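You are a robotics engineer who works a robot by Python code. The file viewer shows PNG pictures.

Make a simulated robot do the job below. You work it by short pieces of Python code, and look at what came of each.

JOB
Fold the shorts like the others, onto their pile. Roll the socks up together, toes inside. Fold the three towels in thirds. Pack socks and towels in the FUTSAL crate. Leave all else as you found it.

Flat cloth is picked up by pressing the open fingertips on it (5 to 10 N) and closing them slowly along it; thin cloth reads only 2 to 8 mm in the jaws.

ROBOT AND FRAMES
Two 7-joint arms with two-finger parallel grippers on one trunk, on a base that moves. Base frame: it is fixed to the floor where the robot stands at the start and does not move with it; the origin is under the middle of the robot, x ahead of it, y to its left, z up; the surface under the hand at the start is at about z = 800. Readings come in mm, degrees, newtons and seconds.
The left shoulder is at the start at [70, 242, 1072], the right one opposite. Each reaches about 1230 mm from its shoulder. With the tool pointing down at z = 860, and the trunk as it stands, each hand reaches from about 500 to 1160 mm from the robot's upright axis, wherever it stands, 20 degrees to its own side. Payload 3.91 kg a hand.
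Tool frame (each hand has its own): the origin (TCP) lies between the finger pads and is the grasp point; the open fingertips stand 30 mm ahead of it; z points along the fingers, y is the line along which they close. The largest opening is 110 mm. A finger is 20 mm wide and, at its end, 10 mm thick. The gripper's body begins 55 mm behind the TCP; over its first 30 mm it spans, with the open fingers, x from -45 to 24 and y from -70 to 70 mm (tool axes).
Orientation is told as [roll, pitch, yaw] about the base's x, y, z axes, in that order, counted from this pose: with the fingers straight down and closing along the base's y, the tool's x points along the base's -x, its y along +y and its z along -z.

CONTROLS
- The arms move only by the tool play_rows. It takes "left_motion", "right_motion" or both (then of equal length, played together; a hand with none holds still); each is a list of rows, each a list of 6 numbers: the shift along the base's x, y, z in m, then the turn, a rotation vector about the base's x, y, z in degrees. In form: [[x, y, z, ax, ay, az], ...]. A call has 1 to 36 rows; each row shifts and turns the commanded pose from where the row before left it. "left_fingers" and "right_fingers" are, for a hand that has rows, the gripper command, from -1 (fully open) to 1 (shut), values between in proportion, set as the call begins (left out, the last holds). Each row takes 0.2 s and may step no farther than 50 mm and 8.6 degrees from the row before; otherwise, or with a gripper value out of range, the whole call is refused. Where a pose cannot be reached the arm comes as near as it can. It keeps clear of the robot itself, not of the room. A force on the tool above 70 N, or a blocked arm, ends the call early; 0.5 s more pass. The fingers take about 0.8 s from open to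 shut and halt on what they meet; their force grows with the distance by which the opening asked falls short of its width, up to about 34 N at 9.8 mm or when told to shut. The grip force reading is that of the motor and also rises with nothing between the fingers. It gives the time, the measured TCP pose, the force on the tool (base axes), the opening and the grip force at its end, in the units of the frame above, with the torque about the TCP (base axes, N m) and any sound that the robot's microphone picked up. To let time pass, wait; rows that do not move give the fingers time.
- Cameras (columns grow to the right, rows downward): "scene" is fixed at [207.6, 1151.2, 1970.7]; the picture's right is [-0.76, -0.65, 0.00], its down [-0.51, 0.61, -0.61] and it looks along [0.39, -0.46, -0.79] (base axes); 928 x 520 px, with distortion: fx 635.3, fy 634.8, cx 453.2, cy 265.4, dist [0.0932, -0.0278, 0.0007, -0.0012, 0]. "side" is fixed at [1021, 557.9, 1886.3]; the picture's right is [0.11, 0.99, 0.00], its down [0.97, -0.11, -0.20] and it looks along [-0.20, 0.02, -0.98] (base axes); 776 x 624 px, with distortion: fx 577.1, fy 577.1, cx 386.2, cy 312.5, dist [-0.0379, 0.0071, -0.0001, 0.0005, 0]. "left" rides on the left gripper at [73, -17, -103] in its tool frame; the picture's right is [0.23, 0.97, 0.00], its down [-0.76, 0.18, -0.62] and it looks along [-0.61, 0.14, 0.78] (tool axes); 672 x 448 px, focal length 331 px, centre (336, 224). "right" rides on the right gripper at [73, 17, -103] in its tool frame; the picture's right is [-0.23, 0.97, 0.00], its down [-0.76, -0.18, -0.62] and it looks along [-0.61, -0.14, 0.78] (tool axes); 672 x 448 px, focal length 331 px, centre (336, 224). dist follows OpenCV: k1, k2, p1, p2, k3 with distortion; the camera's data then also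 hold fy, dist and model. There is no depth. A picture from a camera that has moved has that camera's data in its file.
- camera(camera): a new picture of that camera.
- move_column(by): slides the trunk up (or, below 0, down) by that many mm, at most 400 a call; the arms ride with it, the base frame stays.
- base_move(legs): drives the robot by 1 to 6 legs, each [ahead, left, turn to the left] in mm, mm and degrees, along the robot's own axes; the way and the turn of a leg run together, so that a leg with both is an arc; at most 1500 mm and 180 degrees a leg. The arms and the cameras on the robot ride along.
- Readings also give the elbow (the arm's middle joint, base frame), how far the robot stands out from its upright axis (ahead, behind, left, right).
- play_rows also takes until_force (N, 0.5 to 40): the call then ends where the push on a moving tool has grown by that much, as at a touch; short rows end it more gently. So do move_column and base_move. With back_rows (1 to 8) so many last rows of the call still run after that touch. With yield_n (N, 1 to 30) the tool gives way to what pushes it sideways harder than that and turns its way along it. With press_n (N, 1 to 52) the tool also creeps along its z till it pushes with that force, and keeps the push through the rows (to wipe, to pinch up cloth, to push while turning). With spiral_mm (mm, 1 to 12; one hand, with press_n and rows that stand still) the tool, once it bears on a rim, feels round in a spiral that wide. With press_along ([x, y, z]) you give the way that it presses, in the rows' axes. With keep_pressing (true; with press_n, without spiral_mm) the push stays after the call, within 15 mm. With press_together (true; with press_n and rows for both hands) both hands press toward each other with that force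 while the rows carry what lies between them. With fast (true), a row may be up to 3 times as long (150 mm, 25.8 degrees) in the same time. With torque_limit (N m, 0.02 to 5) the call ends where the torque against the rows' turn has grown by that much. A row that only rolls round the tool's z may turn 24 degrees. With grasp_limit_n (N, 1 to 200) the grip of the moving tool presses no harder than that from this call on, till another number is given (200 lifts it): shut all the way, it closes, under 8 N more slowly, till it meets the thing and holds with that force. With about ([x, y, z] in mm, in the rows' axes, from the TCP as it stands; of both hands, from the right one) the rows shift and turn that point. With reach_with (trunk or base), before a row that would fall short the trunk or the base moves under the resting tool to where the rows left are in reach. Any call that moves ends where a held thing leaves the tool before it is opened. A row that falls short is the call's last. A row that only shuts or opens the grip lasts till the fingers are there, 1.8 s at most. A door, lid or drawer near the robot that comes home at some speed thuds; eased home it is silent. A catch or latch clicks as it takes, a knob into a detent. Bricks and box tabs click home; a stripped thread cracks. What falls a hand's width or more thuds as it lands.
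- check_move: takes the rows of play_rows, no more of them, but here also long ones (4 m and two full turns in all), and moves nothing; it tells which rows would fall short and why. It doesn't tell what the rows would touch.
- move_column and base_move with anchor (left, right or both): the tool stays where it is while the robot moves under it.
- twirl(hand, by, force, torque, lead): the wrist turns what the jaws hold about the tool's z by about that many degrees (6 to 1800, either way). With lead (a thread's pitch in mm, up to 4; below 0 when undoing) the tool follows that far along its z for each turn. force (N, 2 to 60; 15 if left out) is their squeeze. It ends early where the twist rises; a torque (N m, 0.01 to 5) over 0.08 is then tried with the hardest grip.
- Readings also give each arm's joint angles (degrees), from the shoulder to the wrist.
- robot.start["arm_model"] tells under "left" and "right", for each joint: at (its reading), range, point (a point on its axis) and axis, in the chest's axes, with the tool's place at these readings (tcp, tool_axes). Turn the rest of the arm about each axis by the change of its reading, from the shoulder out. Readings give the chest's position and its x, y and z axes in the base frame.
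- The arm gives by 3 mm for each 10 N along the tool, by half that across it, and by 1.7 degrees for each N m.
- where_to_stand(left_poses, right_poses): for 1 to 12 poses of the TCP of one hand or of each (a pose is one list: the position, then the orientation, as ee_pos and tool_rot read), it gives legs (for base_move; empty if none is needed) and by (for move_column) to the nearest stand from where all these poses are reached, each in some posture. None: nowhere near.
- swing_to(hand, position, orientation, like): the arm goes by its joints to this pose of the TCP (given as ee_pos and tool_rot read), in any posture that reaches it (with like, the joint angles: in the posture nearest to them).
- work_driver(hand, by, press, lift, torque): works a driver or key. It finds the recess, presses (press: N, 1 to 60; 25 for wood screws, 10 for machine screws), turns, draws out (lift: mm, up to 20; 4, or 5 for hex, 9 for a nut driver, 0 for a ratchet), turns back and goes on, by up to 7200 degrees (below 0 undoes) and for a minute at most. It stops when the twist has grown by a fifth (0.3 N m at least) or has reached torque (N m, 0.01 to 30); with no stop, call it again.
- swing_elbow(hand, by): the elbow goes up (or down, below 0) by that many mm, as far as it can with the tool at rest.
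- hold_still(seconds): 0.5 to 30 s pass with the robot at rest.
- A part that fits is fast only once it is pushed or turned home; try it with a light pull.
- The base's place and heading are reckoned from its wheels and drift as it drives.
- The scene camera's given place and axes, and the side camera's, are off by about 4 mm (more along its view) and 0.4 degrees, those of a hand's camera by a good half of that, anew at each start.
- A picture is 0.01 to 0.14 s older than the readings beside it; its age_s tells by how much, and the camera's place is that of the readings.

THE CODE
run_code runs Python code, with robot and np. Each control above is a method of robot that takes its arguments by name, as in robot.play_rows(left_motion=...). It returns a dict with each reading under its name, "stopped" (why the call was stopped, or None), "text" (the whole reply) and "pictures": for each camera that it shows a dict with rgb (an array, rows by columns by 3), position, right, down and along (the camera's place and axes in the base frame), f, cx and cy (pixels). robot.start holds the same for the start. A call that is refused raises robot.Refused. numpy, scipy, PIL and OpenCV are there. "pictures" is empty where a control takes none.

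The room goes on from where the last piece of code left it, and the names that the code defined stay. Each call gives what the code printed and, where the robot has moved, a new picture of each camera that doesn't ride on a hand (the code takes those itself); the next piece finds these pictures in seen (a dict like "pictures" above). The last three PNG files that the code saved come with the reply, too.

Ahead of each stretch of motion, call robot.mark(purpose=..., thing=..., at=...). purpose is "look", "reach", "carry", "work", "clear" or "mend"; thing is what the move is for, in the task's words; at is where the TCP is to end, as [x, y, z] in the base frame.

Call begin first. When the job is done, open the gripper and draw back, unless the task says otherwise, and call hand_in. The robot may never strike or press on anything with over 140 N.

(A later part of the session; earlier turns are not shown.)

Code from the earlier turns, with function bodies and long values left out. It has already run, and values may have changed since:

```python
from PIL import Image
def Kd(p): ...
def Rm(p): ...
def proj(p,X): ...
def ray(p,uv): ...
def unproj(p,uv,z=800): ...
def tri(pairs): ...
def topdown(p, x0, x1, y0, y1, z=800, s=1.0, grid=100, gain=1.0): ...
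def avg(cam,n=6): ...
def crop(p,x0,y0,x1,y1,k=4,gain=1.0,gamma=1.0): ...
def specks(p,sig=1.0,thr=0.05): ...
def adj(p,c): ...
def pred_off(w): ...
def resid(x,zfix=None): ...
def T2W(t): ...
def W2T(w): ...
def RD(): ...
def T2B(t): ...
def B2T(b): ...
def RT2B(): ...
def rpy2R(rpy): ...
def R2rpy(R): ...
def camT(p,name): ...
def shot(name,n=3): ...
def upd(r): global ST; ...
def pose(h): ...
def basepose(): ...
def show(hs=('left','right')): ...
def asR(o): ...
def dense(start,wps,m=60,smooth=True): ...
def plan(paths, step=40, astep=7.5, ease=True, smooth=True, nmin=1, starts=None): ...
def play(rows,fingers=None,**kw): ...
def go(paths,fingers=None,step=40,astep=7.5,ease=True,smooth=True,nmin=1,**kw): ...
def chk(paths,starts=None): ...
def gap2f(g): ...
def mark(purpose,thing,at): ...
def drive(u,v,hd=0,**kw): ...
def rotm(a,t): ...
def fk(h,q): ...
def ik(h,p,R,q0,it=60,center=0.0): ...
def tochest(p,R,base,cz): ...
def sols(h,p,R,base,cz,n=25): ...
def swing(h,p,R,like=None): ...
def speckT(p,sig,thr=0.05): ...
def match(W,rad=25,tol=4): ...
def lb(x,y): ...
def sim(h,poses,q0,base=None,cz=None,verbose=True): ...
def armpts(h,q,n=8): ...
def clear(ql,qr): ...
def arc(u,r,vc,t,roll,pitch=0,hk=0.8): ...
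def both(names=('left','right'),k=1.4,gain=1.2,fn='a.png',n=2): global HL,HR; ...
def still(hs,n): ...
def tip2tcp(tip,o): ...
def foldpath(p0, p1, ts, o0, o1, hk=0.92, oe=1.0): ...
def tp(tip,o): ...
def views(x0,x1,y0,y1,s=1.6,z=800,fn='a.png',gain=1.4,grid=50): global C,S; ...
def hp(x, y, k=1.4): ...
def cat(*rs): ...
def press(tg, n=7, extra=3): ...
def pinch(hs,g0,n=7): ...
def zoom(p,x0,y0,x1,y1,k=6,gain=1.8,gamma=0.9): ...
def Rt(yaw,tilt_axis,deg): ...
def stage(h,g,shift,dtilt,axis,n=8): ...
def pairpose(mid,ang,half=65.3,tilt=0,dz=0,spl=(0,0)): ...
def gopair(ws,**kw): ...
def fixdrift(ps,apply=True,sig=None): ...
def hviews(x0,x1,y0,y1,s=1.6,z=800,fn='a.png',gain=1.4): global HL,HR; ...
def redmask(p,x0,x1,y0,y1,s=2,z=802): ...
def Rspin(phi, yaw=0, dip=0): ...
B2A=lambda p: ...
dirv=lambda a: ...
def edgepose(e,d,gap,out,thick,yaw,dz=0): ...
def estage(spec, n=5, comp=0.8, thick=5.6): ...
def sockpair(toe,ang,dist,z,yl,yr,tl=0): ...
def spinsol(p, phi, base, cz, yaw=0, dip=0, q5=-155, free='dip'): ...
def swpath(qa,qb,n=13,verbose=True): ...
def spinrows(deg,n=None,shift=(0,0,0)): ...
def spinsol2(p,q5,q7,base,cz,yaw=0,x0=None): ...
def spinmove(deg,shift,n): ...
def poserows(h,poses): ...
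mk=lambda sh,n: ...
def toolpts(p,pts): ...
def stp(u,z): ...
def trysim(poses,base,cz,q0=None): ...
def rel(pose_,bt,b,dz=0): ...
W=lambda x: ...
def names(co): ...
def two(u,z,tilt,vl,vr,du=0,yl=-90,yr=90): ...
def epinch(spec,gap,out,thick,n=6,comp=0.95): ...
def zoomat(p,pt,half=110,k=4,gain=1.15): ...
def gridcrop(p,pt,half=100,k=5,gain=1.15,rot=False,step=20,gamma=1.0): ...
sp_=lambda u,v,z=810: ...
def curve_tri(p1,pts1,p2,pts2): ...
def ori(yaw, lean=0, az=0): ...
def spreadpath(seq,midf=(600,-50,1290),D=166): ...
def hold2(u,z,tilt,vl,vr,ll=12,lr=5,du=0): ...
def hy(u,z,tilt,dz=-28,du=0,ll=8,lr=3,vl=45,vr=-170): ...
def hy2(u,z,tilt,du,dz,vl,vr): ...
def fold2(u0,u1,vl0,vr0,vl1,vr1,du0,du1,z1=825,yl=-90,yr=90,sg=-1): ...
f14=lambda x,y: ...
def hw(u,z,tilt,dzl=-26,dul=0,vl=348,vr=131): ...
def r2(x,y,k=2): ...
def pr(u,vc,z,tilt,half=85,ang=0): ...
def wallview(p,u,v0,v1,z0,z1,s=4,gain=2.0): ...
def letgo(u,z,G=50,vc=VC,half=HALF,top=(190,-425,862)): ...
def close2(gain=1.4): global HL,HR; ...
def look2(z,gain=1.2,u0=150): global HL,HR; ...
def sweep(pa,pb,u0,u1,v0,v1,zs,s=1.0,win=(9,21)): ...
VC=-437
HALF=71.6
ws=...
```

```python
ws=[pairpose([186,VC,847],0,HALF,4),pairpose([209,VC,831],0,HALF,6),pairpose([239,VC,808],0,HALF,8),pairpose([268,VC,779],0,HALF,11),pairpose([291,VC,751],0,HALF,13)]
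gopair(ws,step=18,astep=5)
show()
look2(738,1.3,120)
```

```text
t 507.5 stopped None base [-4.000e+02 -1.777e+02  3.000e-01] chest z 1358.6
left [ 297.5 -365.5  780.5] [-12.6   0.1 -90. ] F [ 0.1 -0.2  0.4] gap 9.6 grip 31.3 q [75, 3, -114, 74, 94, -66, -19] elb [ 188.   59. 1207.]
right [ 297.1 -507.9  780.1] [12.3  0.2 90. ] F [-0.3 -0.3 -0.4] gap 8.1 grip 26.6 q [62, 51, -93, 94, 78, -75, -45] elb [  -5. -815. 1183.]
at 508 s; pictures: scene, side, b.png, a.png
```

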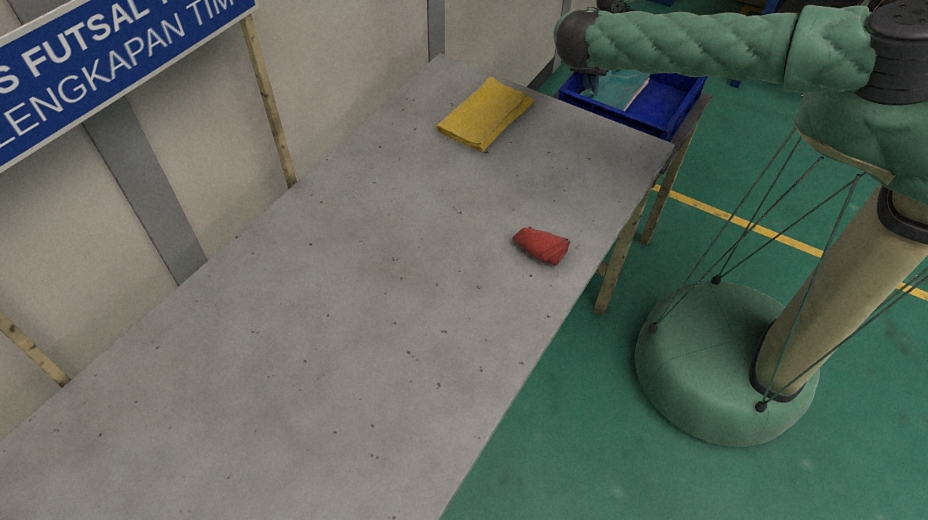

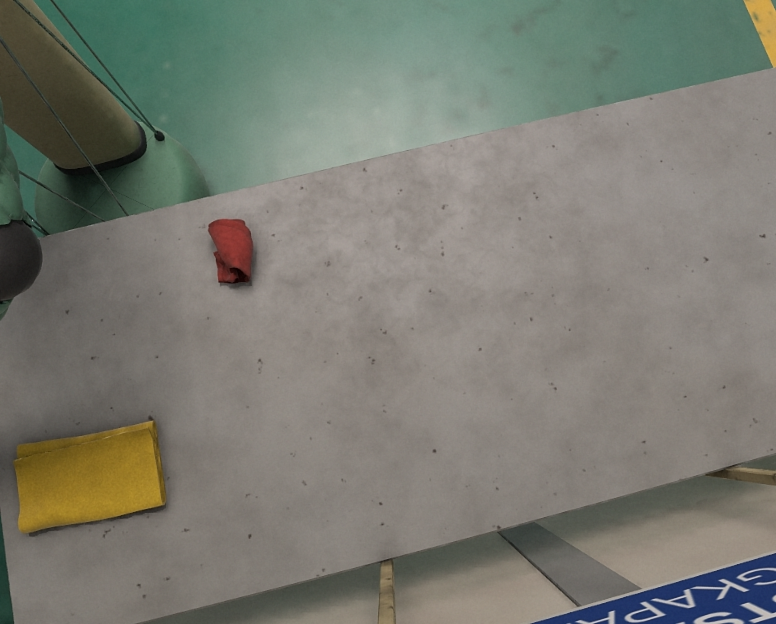

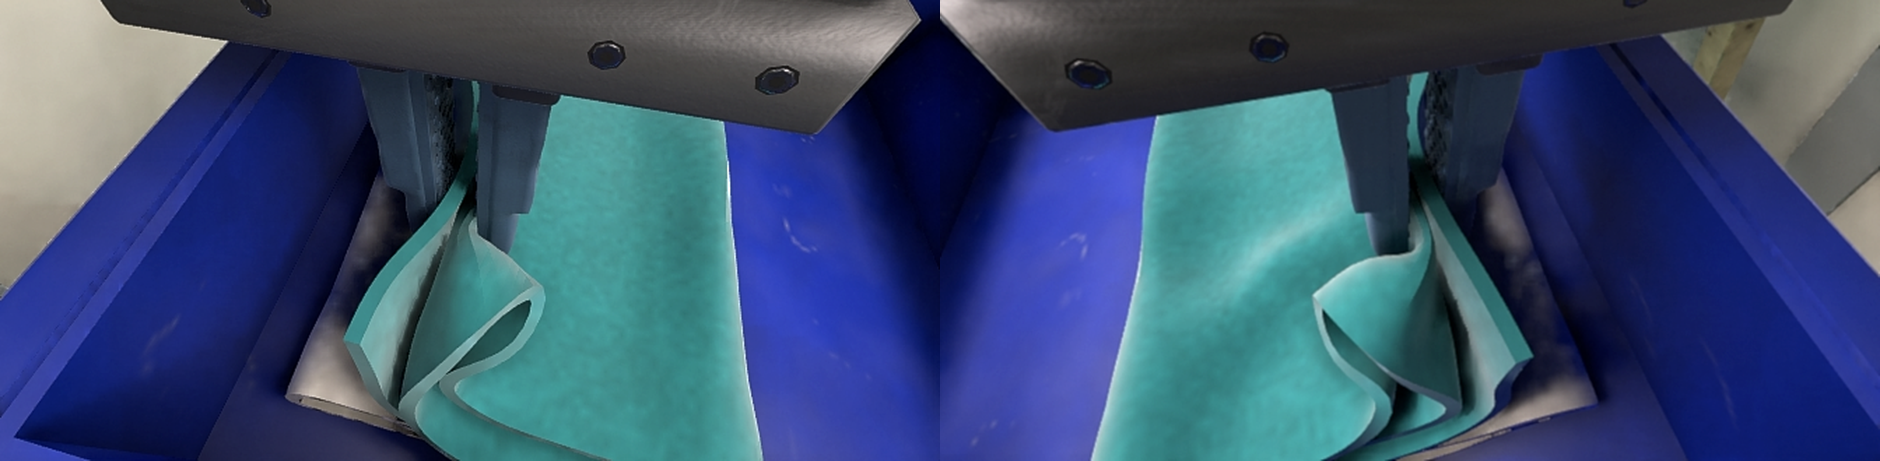

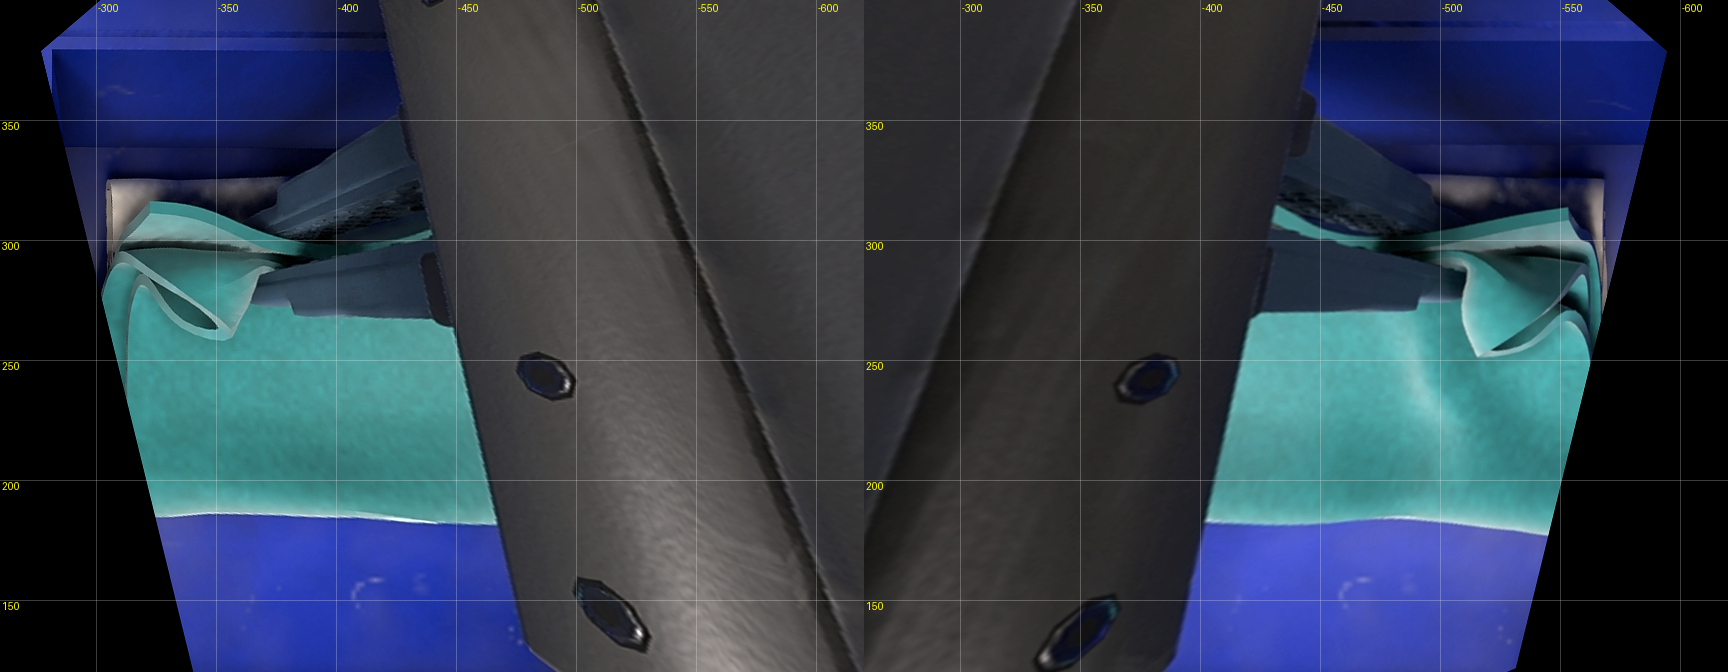

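```python
def letgo_far(u,z,G=27,vc=VC,half=HALF,top=(300,-425,880)):
    P=[(2,3,13),(6,7,11),(12,13,8),(18,24,6),(21,48,4),(19,84,0)]
    ws=[pairpose([u+a,vc,z+b],0,half,t) for a,b,t in P]+[pairpose(top,0,half,-3)]
    rows={'left':poserows('left',[w[0] for w in ws]),'right':poserows('right',[w[1] for w in ws])}
    return play(rows,{'left':gap2f(G),'right':gap2f(G)})
mark('clear','teal towel',pairpose([305,-428,872],0,HALF,-3)[0][0])
letgo_far(291,751,27,VC,HALF,(305,-428,872))
show()
look2(738,1.3,120)
```

```text
t 509.4 stopped None base [-4.001e+02 -1.777e+02  3.000e-01] chest z 1358.5
left [ 303.4 -356.2  902.8] [  2.7  -0.1 -90.4] F [ 0.4 -0.3  0.4] gap 26.6 grip 0.2 q [87, 6, -115, 90, 83, -64, -4] elb [ 208.   92. 1316.]
right [ 303.7 -499.7  902.9] [-2.6  0.  89.9] F [ 0.1 -0.6 -1.3] gap 27.0 grip 0.0 q [67, 58, -90, 108, 69, -74, -37] elb [ -36. -857. 1234.]
at 509 s; pictures: scene, side, b.png, a.png
```

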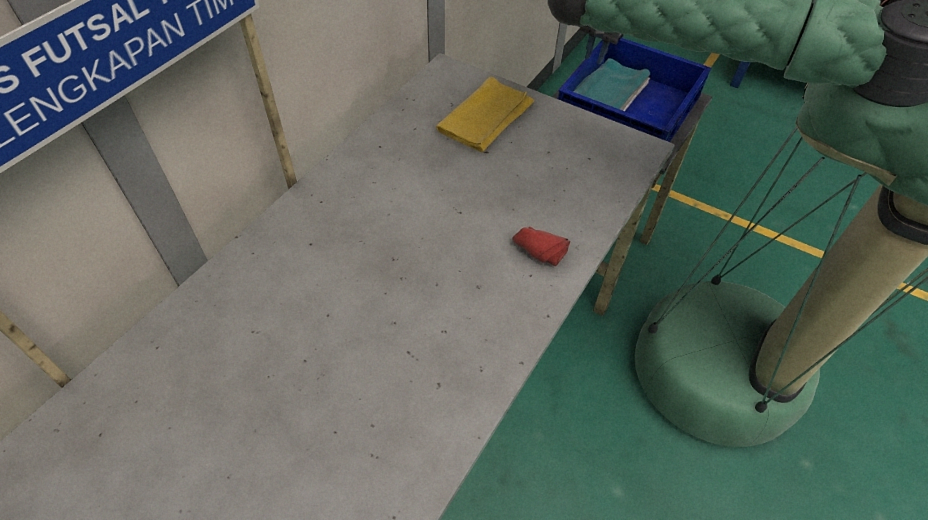

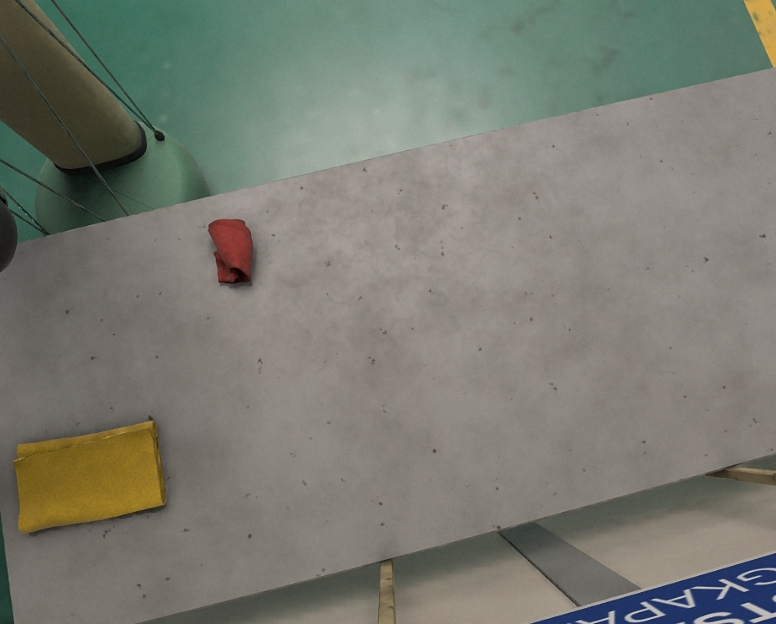

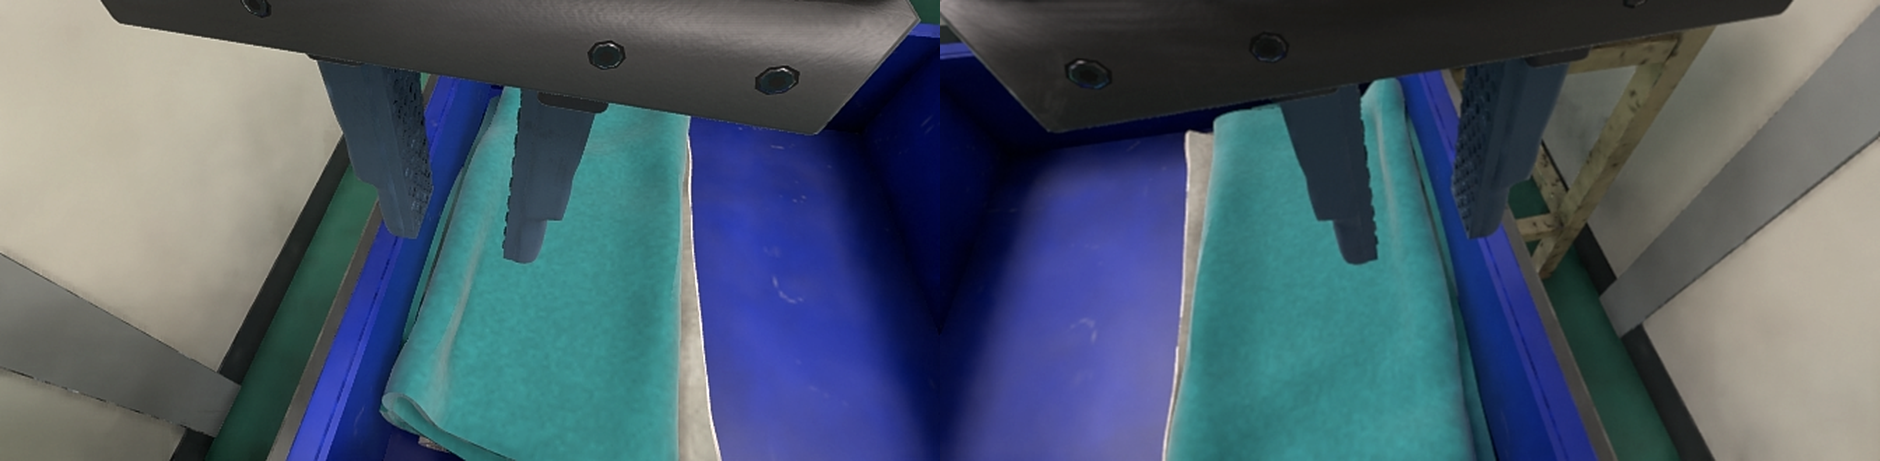

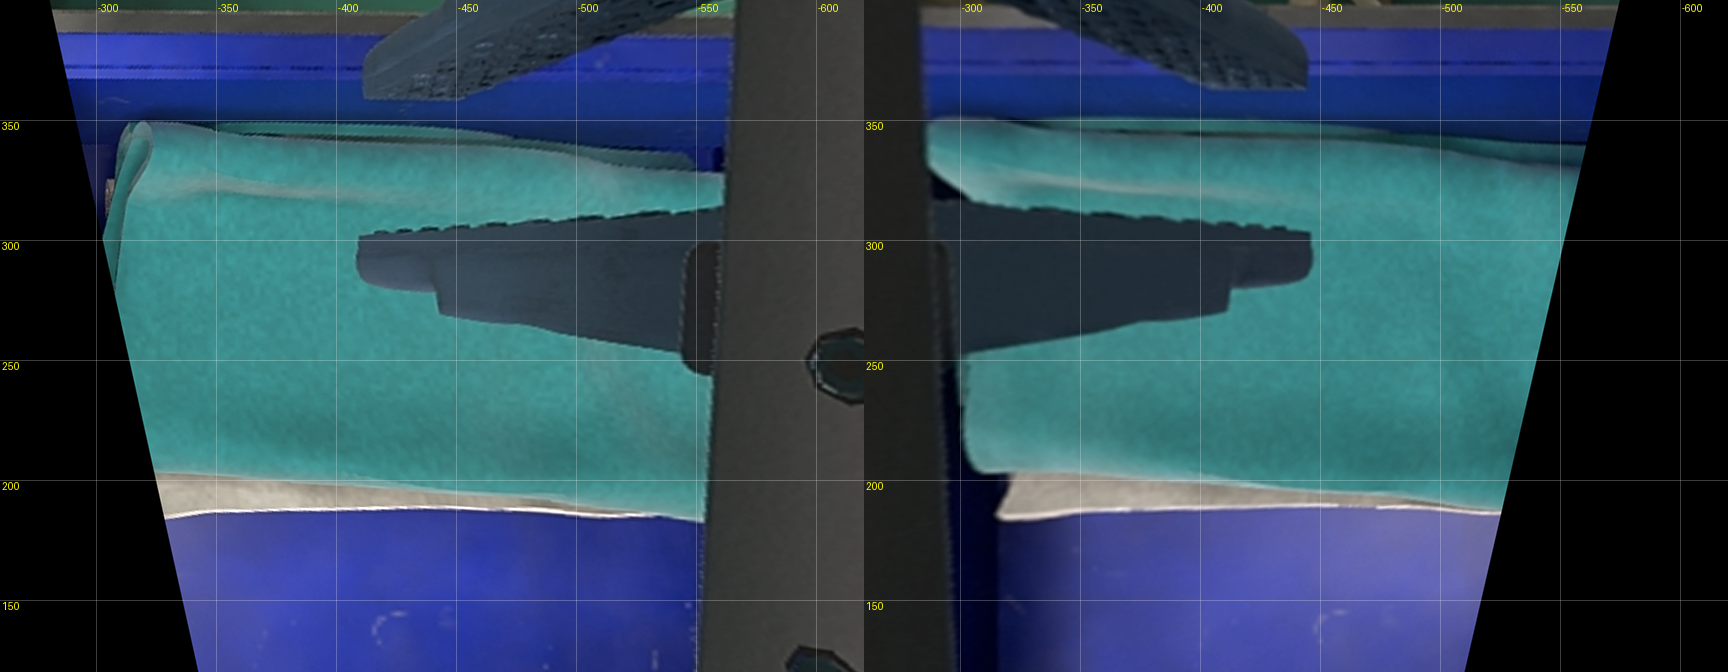

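```python
HL=shot('left',8); HR=shot('right',8); SC=shot('scene',8)
zs=np.arange(720,785,1.0)
sc=sweep(HL,HR,170,360,-540,-320,zs,1.0,(7,51))
for v in (-350,-390,-430,-470,-505):
    j=-320-v
    print(v,[(u,int(zs[sc[:,360-u,j].argmax()]),float(round(sc[:,360-u,j].max(),1))) for u in (205,215,230,245,260,280,300,312,320,328,335)])
gridcrop(SC,(250,-440,760),50,10,1.3,False,gamma=0.9).save('a.png')
a=np.hstack([np.array(crop(HL,160,0,430,280,3.2,1.6).rotate(180)),np.array(crop(HR,250,0,520,280,3.2,1.6).rotate(180))])
Image.fromarray(a).save('b.png')
```

```text
-350 [(205, 724, 0.4), (215, 744, 0.4), (230, 740, 0.8), (245, 737, 0.7), (260, 784, 0.2), (280, 752, 0.4), (300, 773, 0.1), (312, 784, 0.1), (320, 746, 0.5), (328, 723, 0.7), (335, 758, 0.6)]
-390 [(205, 776, 0.9), (215, 744, 0.9), (230, 738, 0.7), (245, 736, 0.7), (260, 736, 0.4), (280, 734, 0.3), (300, 749, 0.2), (312, 720, 0.3), (320, 731, 0.9), (328, 720, 0.7), (335, 745, 0.5)]
-430 [(205, 775, 0.9), (215, 743, 0.8), (230, 738, 0.7), (245, 736, 0.7), (260, 736, 0.5), (280, 743, 0.4), (300, 754, 0.6), (312, 784, 0.5), (320, 737, 0.8), (328, 724, 0.4), (335, 737, 0.3)]
-470 [(205, 746, 0.9), (215, 774, 0.8), (230, 737, 0.7), (245, 736, 0.7), (260, 721, 0.3), (280, 758, 0.2), (300, 752, 0.2), (312, 779, 0.6), (320, 765, 0.6), (328, 749, 0.6), (335, 733, 0.8)]
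-505 [(205, 760, 0.8), (215, 761, 0.9), (230, 775, 0.4), (245, 737, 0.5), (260, 758, 0.2), (280, 750, 0.3), (300, 733, 0.4), (312, 781, 0.7), (320, 762, 0.7), (328, 727, 0.5), (335, 722, 0.7)]
at 509 s; pictures: a.png, b.png
```

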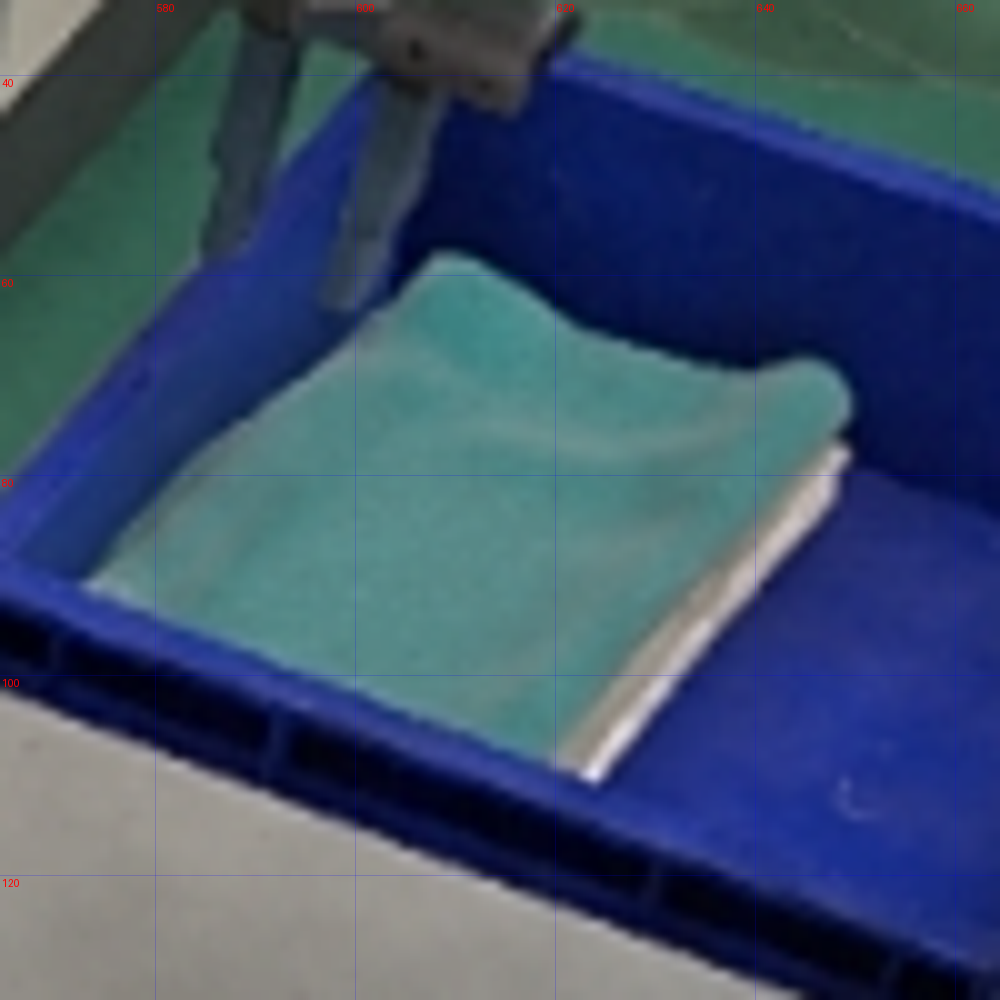

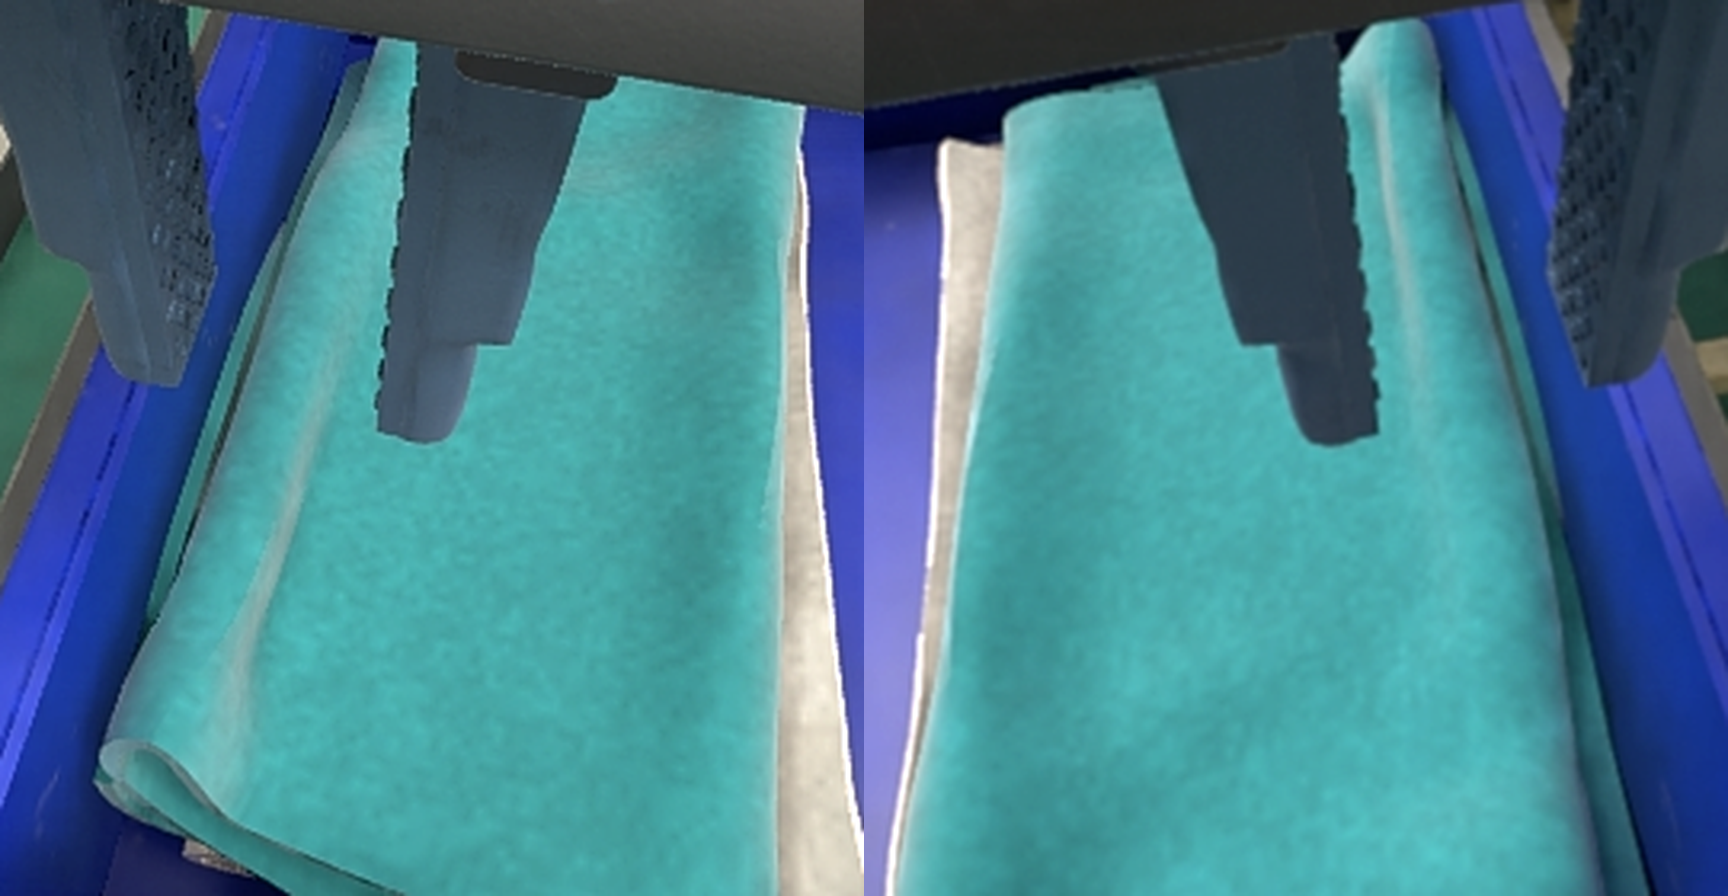

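```python
d=dirv(177.3); eL=(408.5,20); eR=(400.5,-136); G=54
hvL=edgepose(eL,d,G,5,8.4,-92.7,30); hvR=edgepose(eR,d,G,5,8.4,87.3,30)
mark('reach','yellow towel (folded, near edge)',hvL[0]-[0,0,30])
gopair([pairpose([345,-320,882],-0.5,73,-5),pairpose([405,-140,872],-2,77,-7),(hvL,hvR)],fingers={'left':gap2f(G),'right':gap2f(G)},step=42,astep=6)
show()
both(k=1.4,gain=1.1,fn='b.png')
ims=[topdown(HL,375,495,-25,85,812,5,20,1.1),topdown(HR,375,495,-200,-90,812,5,20,1.1)]
Image.fromarray(np.hstack([np.array(i) for i in ims])).save('a.png')
```

```text
t 512.8 stopped None base [-4.000e+02 -1.776e+02  3.000e-01] chest z 1363.6
left [427.3  19.4 863.4] [  7.7   0.  -92.6] F [ 0.3 -0.2  0.3] gap 53.6 grip 0.1 q [88, 35, -122, 91, 79, -53, -31] elb [ 129.  350. 1331.]
right [ 418.8 -137.3  862.7] [-7.9 -0.1 87.6] F [-0.6 -0.  -0.4] gap 54.0 grip 0.0 q [68, 20, -91, 84, 62, -76, -20] elb [ 150. -570. 1166.]
at 513 s; pictures: scene, side, b.png, a.png
```

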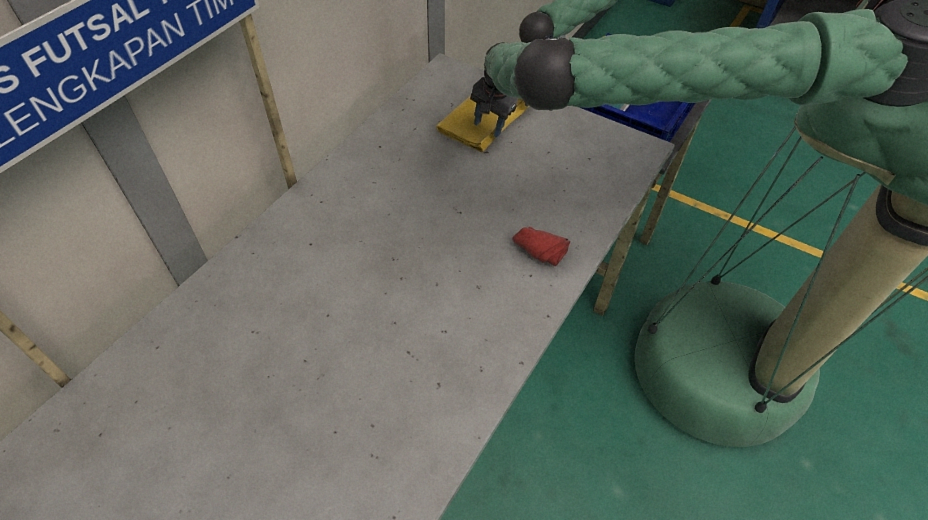

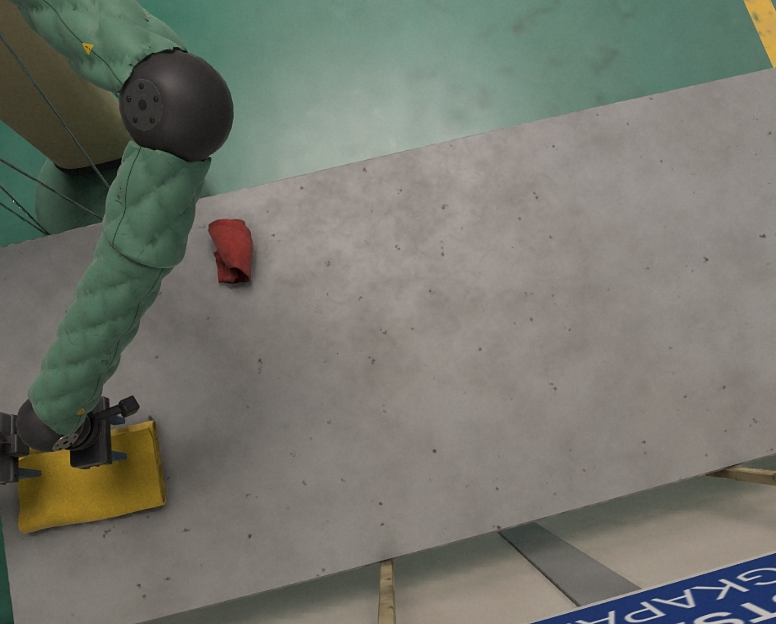

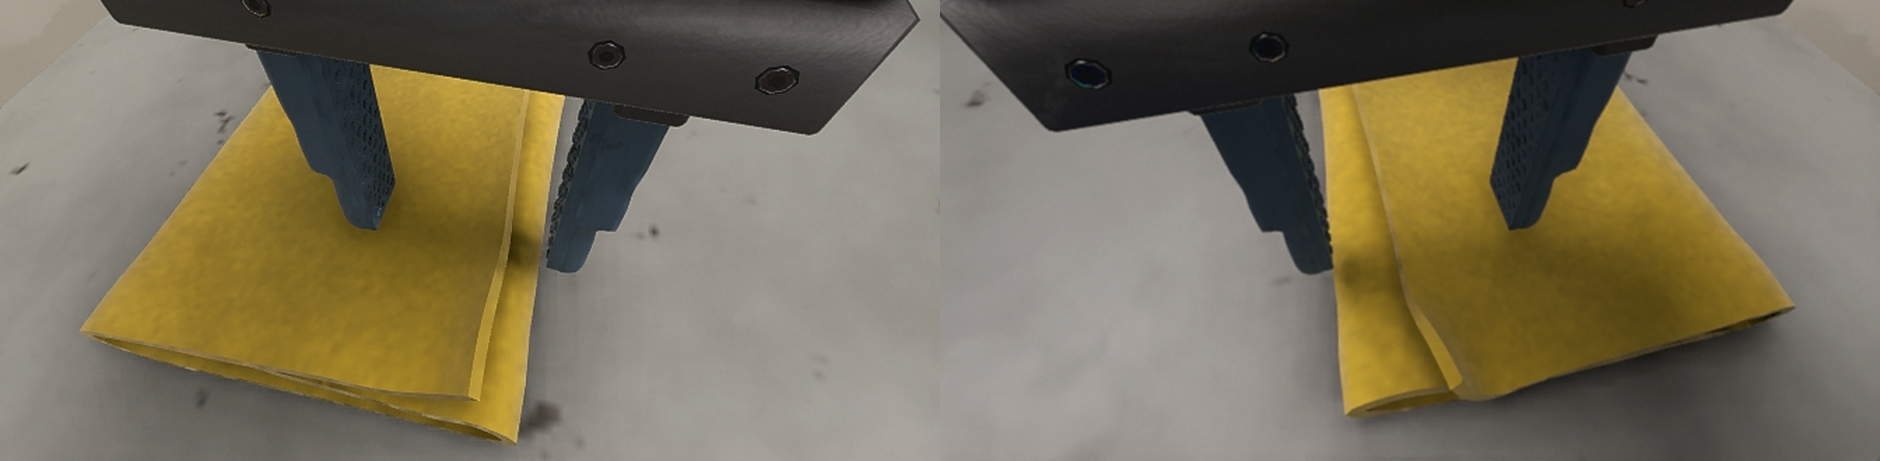

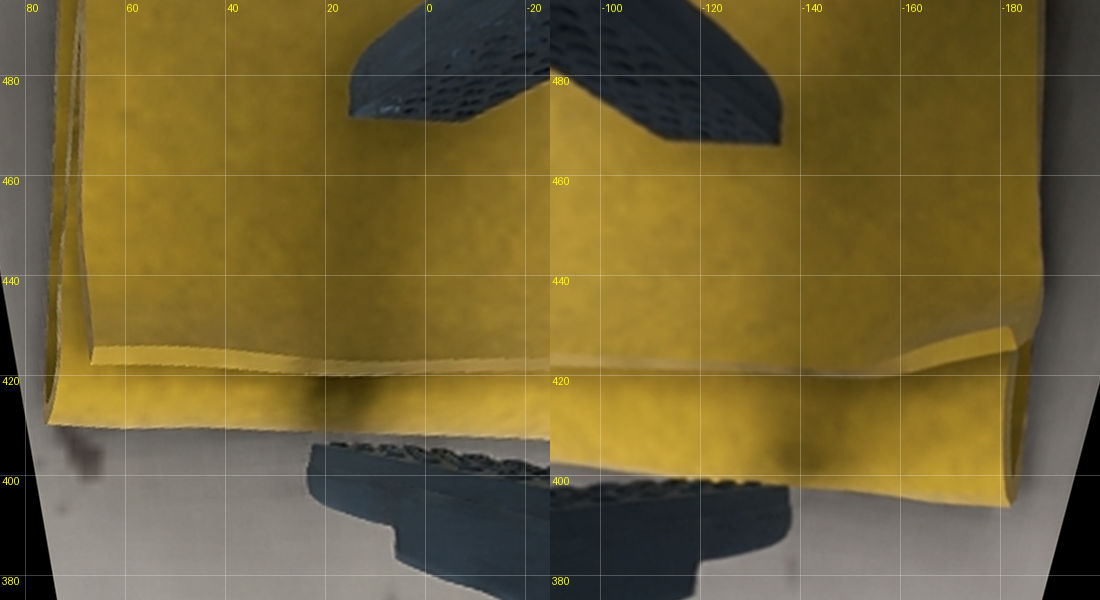

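```python
show()
eL=(407,20); eR=(397.3,-136)
epinch({'left':(eL,d,-92.7),'right':(eR,d,87.3)},G,5,8.4)
close2(1.3)
```

```text
t 512.8 stopped None base [-4.000e+02 -1.776e+02  3.000e-01] chest z 1363.6
left [427.3  19.4 863.4] [  7.7   0.  -92.6] F [ 0.3 -0.2  0.3] gap 53.6 grip 0.1 q [88, 35, -122, 91, 79, -53, -31] elb [ 129.  350. 1331.]
right [ 418.8 -137.3  862.7] [-7.9 -0.1 87.6] F [-0.6 -0.  -0.4] gap 54.0 grip 0.0 q [68, 20, -91, 84, 62, -76, -20] elb [ 150. -570. 1166.]
t 514.3 stopped None base [-4.000e+02 -1.777e+02  3.000e-01] chest z 1363.7
left [425.   18.7 835.2] [  8.   -0.1 -92.6] F [-1.6 -0.4  5.7] gap 53.6 grip 0.1 q [86, 34, -121, 89, 78, -52, -31] elb [ 130.  344. 1311.]
right [ 416.7 -136.6  834.9] [-8.   0.  87.1] F [ 1.2 -1.2  8.8] gap 54.0 grip 0.1 q [66, 19, -91, 82, 60, -75, -20] elb [ 146. -563. 1150.]
t 517.1 stopped None base [-4.000e+02 -1.777e+02  3.000e-01] chest z 1363.7
left [441.8  17.5 836.1] [ 14.1  -0.1 -92.7] F [-0.6 -1.1  6.2] gap 12.6 grip 30.4 q [86, 34, -121, 89, 70, -49, -26] elb [ 129.  345. 1309.]
right [ 432.1 -136.6  836.5] [-14.2   0.2  87.4] F [-0.3  1.4  5.4] gap 9.6 grip 33.0 q [66, 20, -92, 82, 54, -72, -18] elb [ 146. -563. 1152.]
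at 517 s; pictures: scene, side, b.png
```

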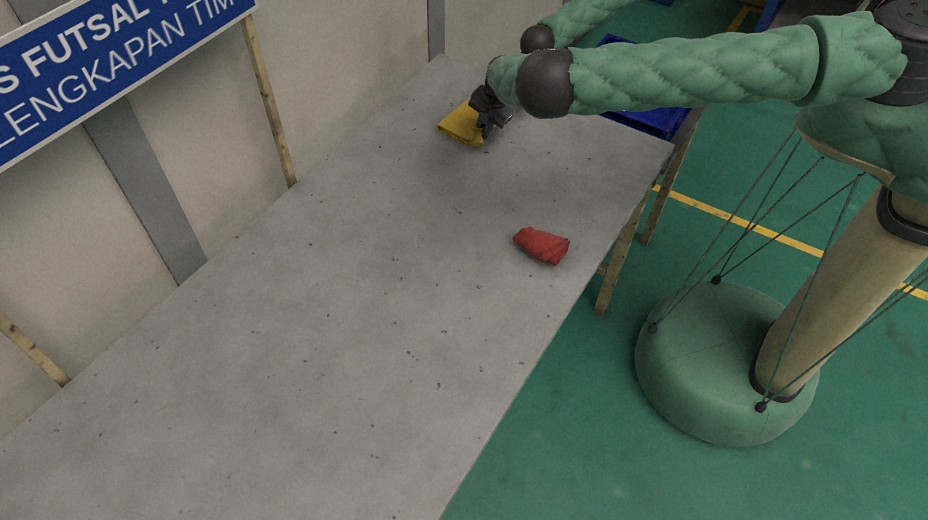

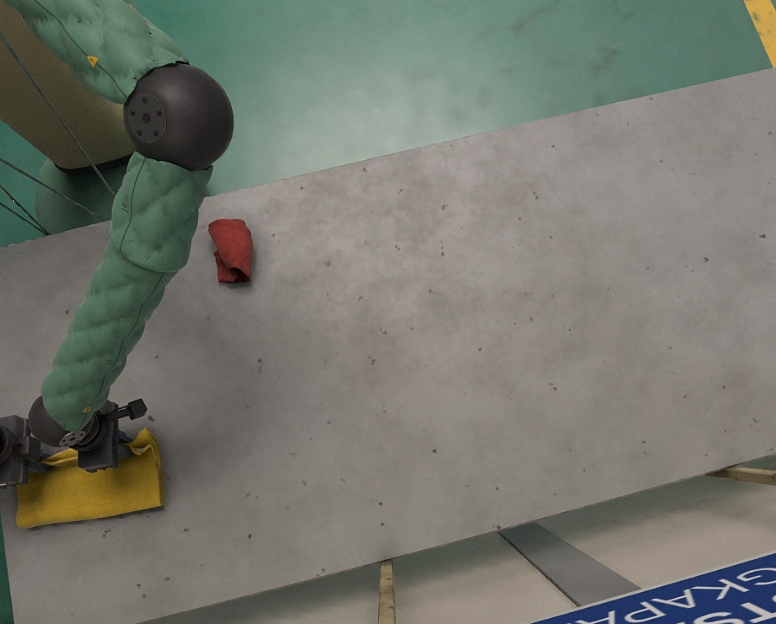

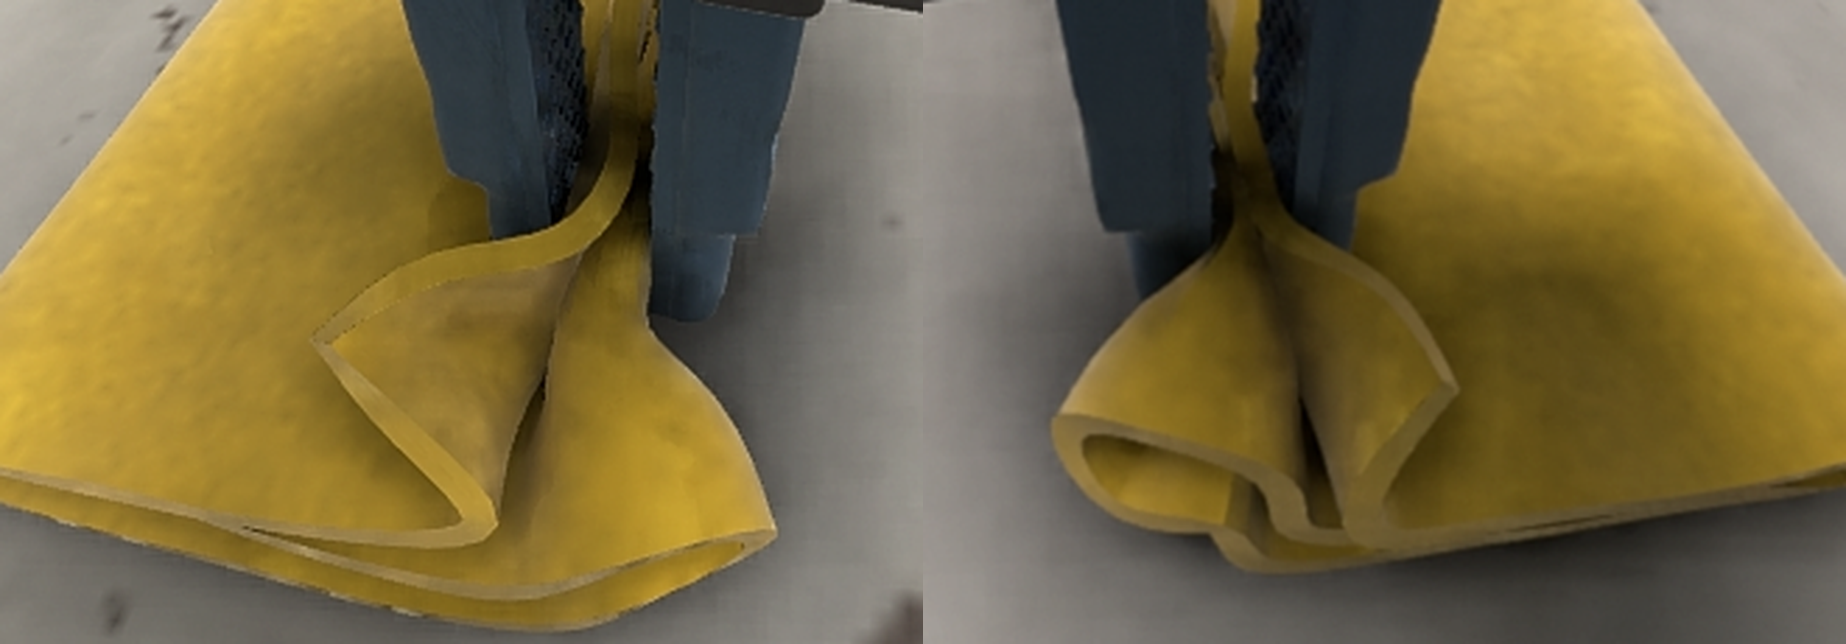

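```python
HALF=77.0; VC=-440
ws=[pairpose([453,-60,840],-3.6,HALF,-12),pairpose([477,-62,900],-3.4,HALF,-8),pairpose([494,-72,950],-3,HALF,-4),pairpose([462,-135,988],-2,HALF,-1),pairpose([325,-300,992],-0.5,HALF,0),pairpose([212,-420,972],0,HALF,1),pairpose([187,VC,930],0,HALF,2),pairpose([184,VC,884],0,HALF,3)]
mark('carry','yellow towel (into the FUTSAL crate)',pairpose([287,VC,770],0,HALF,13)[0][0])
gopair(ws,step=30,astep=6)
show()
HL=shot('left',1); HR=shot('right',1)
look2(745,1.2,120)
```

```text
t 522.8 stopped None base [-4.000e+02 -1.777e+02  3.000e-01] chest z 1364.1
left [ 185.2 -364.7  911.6] [ -3.    0.1 -90.2] F [ 0.3 -2.1  0. ] gap 11.5 grip 25.3 q [88, 6, -117, 101, 85, -63, 6] elb [ 209.   86. 1333.]
right [ 185.6 -520.2  911.3] [ 2.8 -0.3 89.4] F [-0.2  1.9 -0.9] gap 8.9 grip 31.7 q [62, 66, -88, 120, 70, -77, -33] elb [-107. -899. 1248.]
at 524 s; pictures: scene, side, b.png, a.png
```

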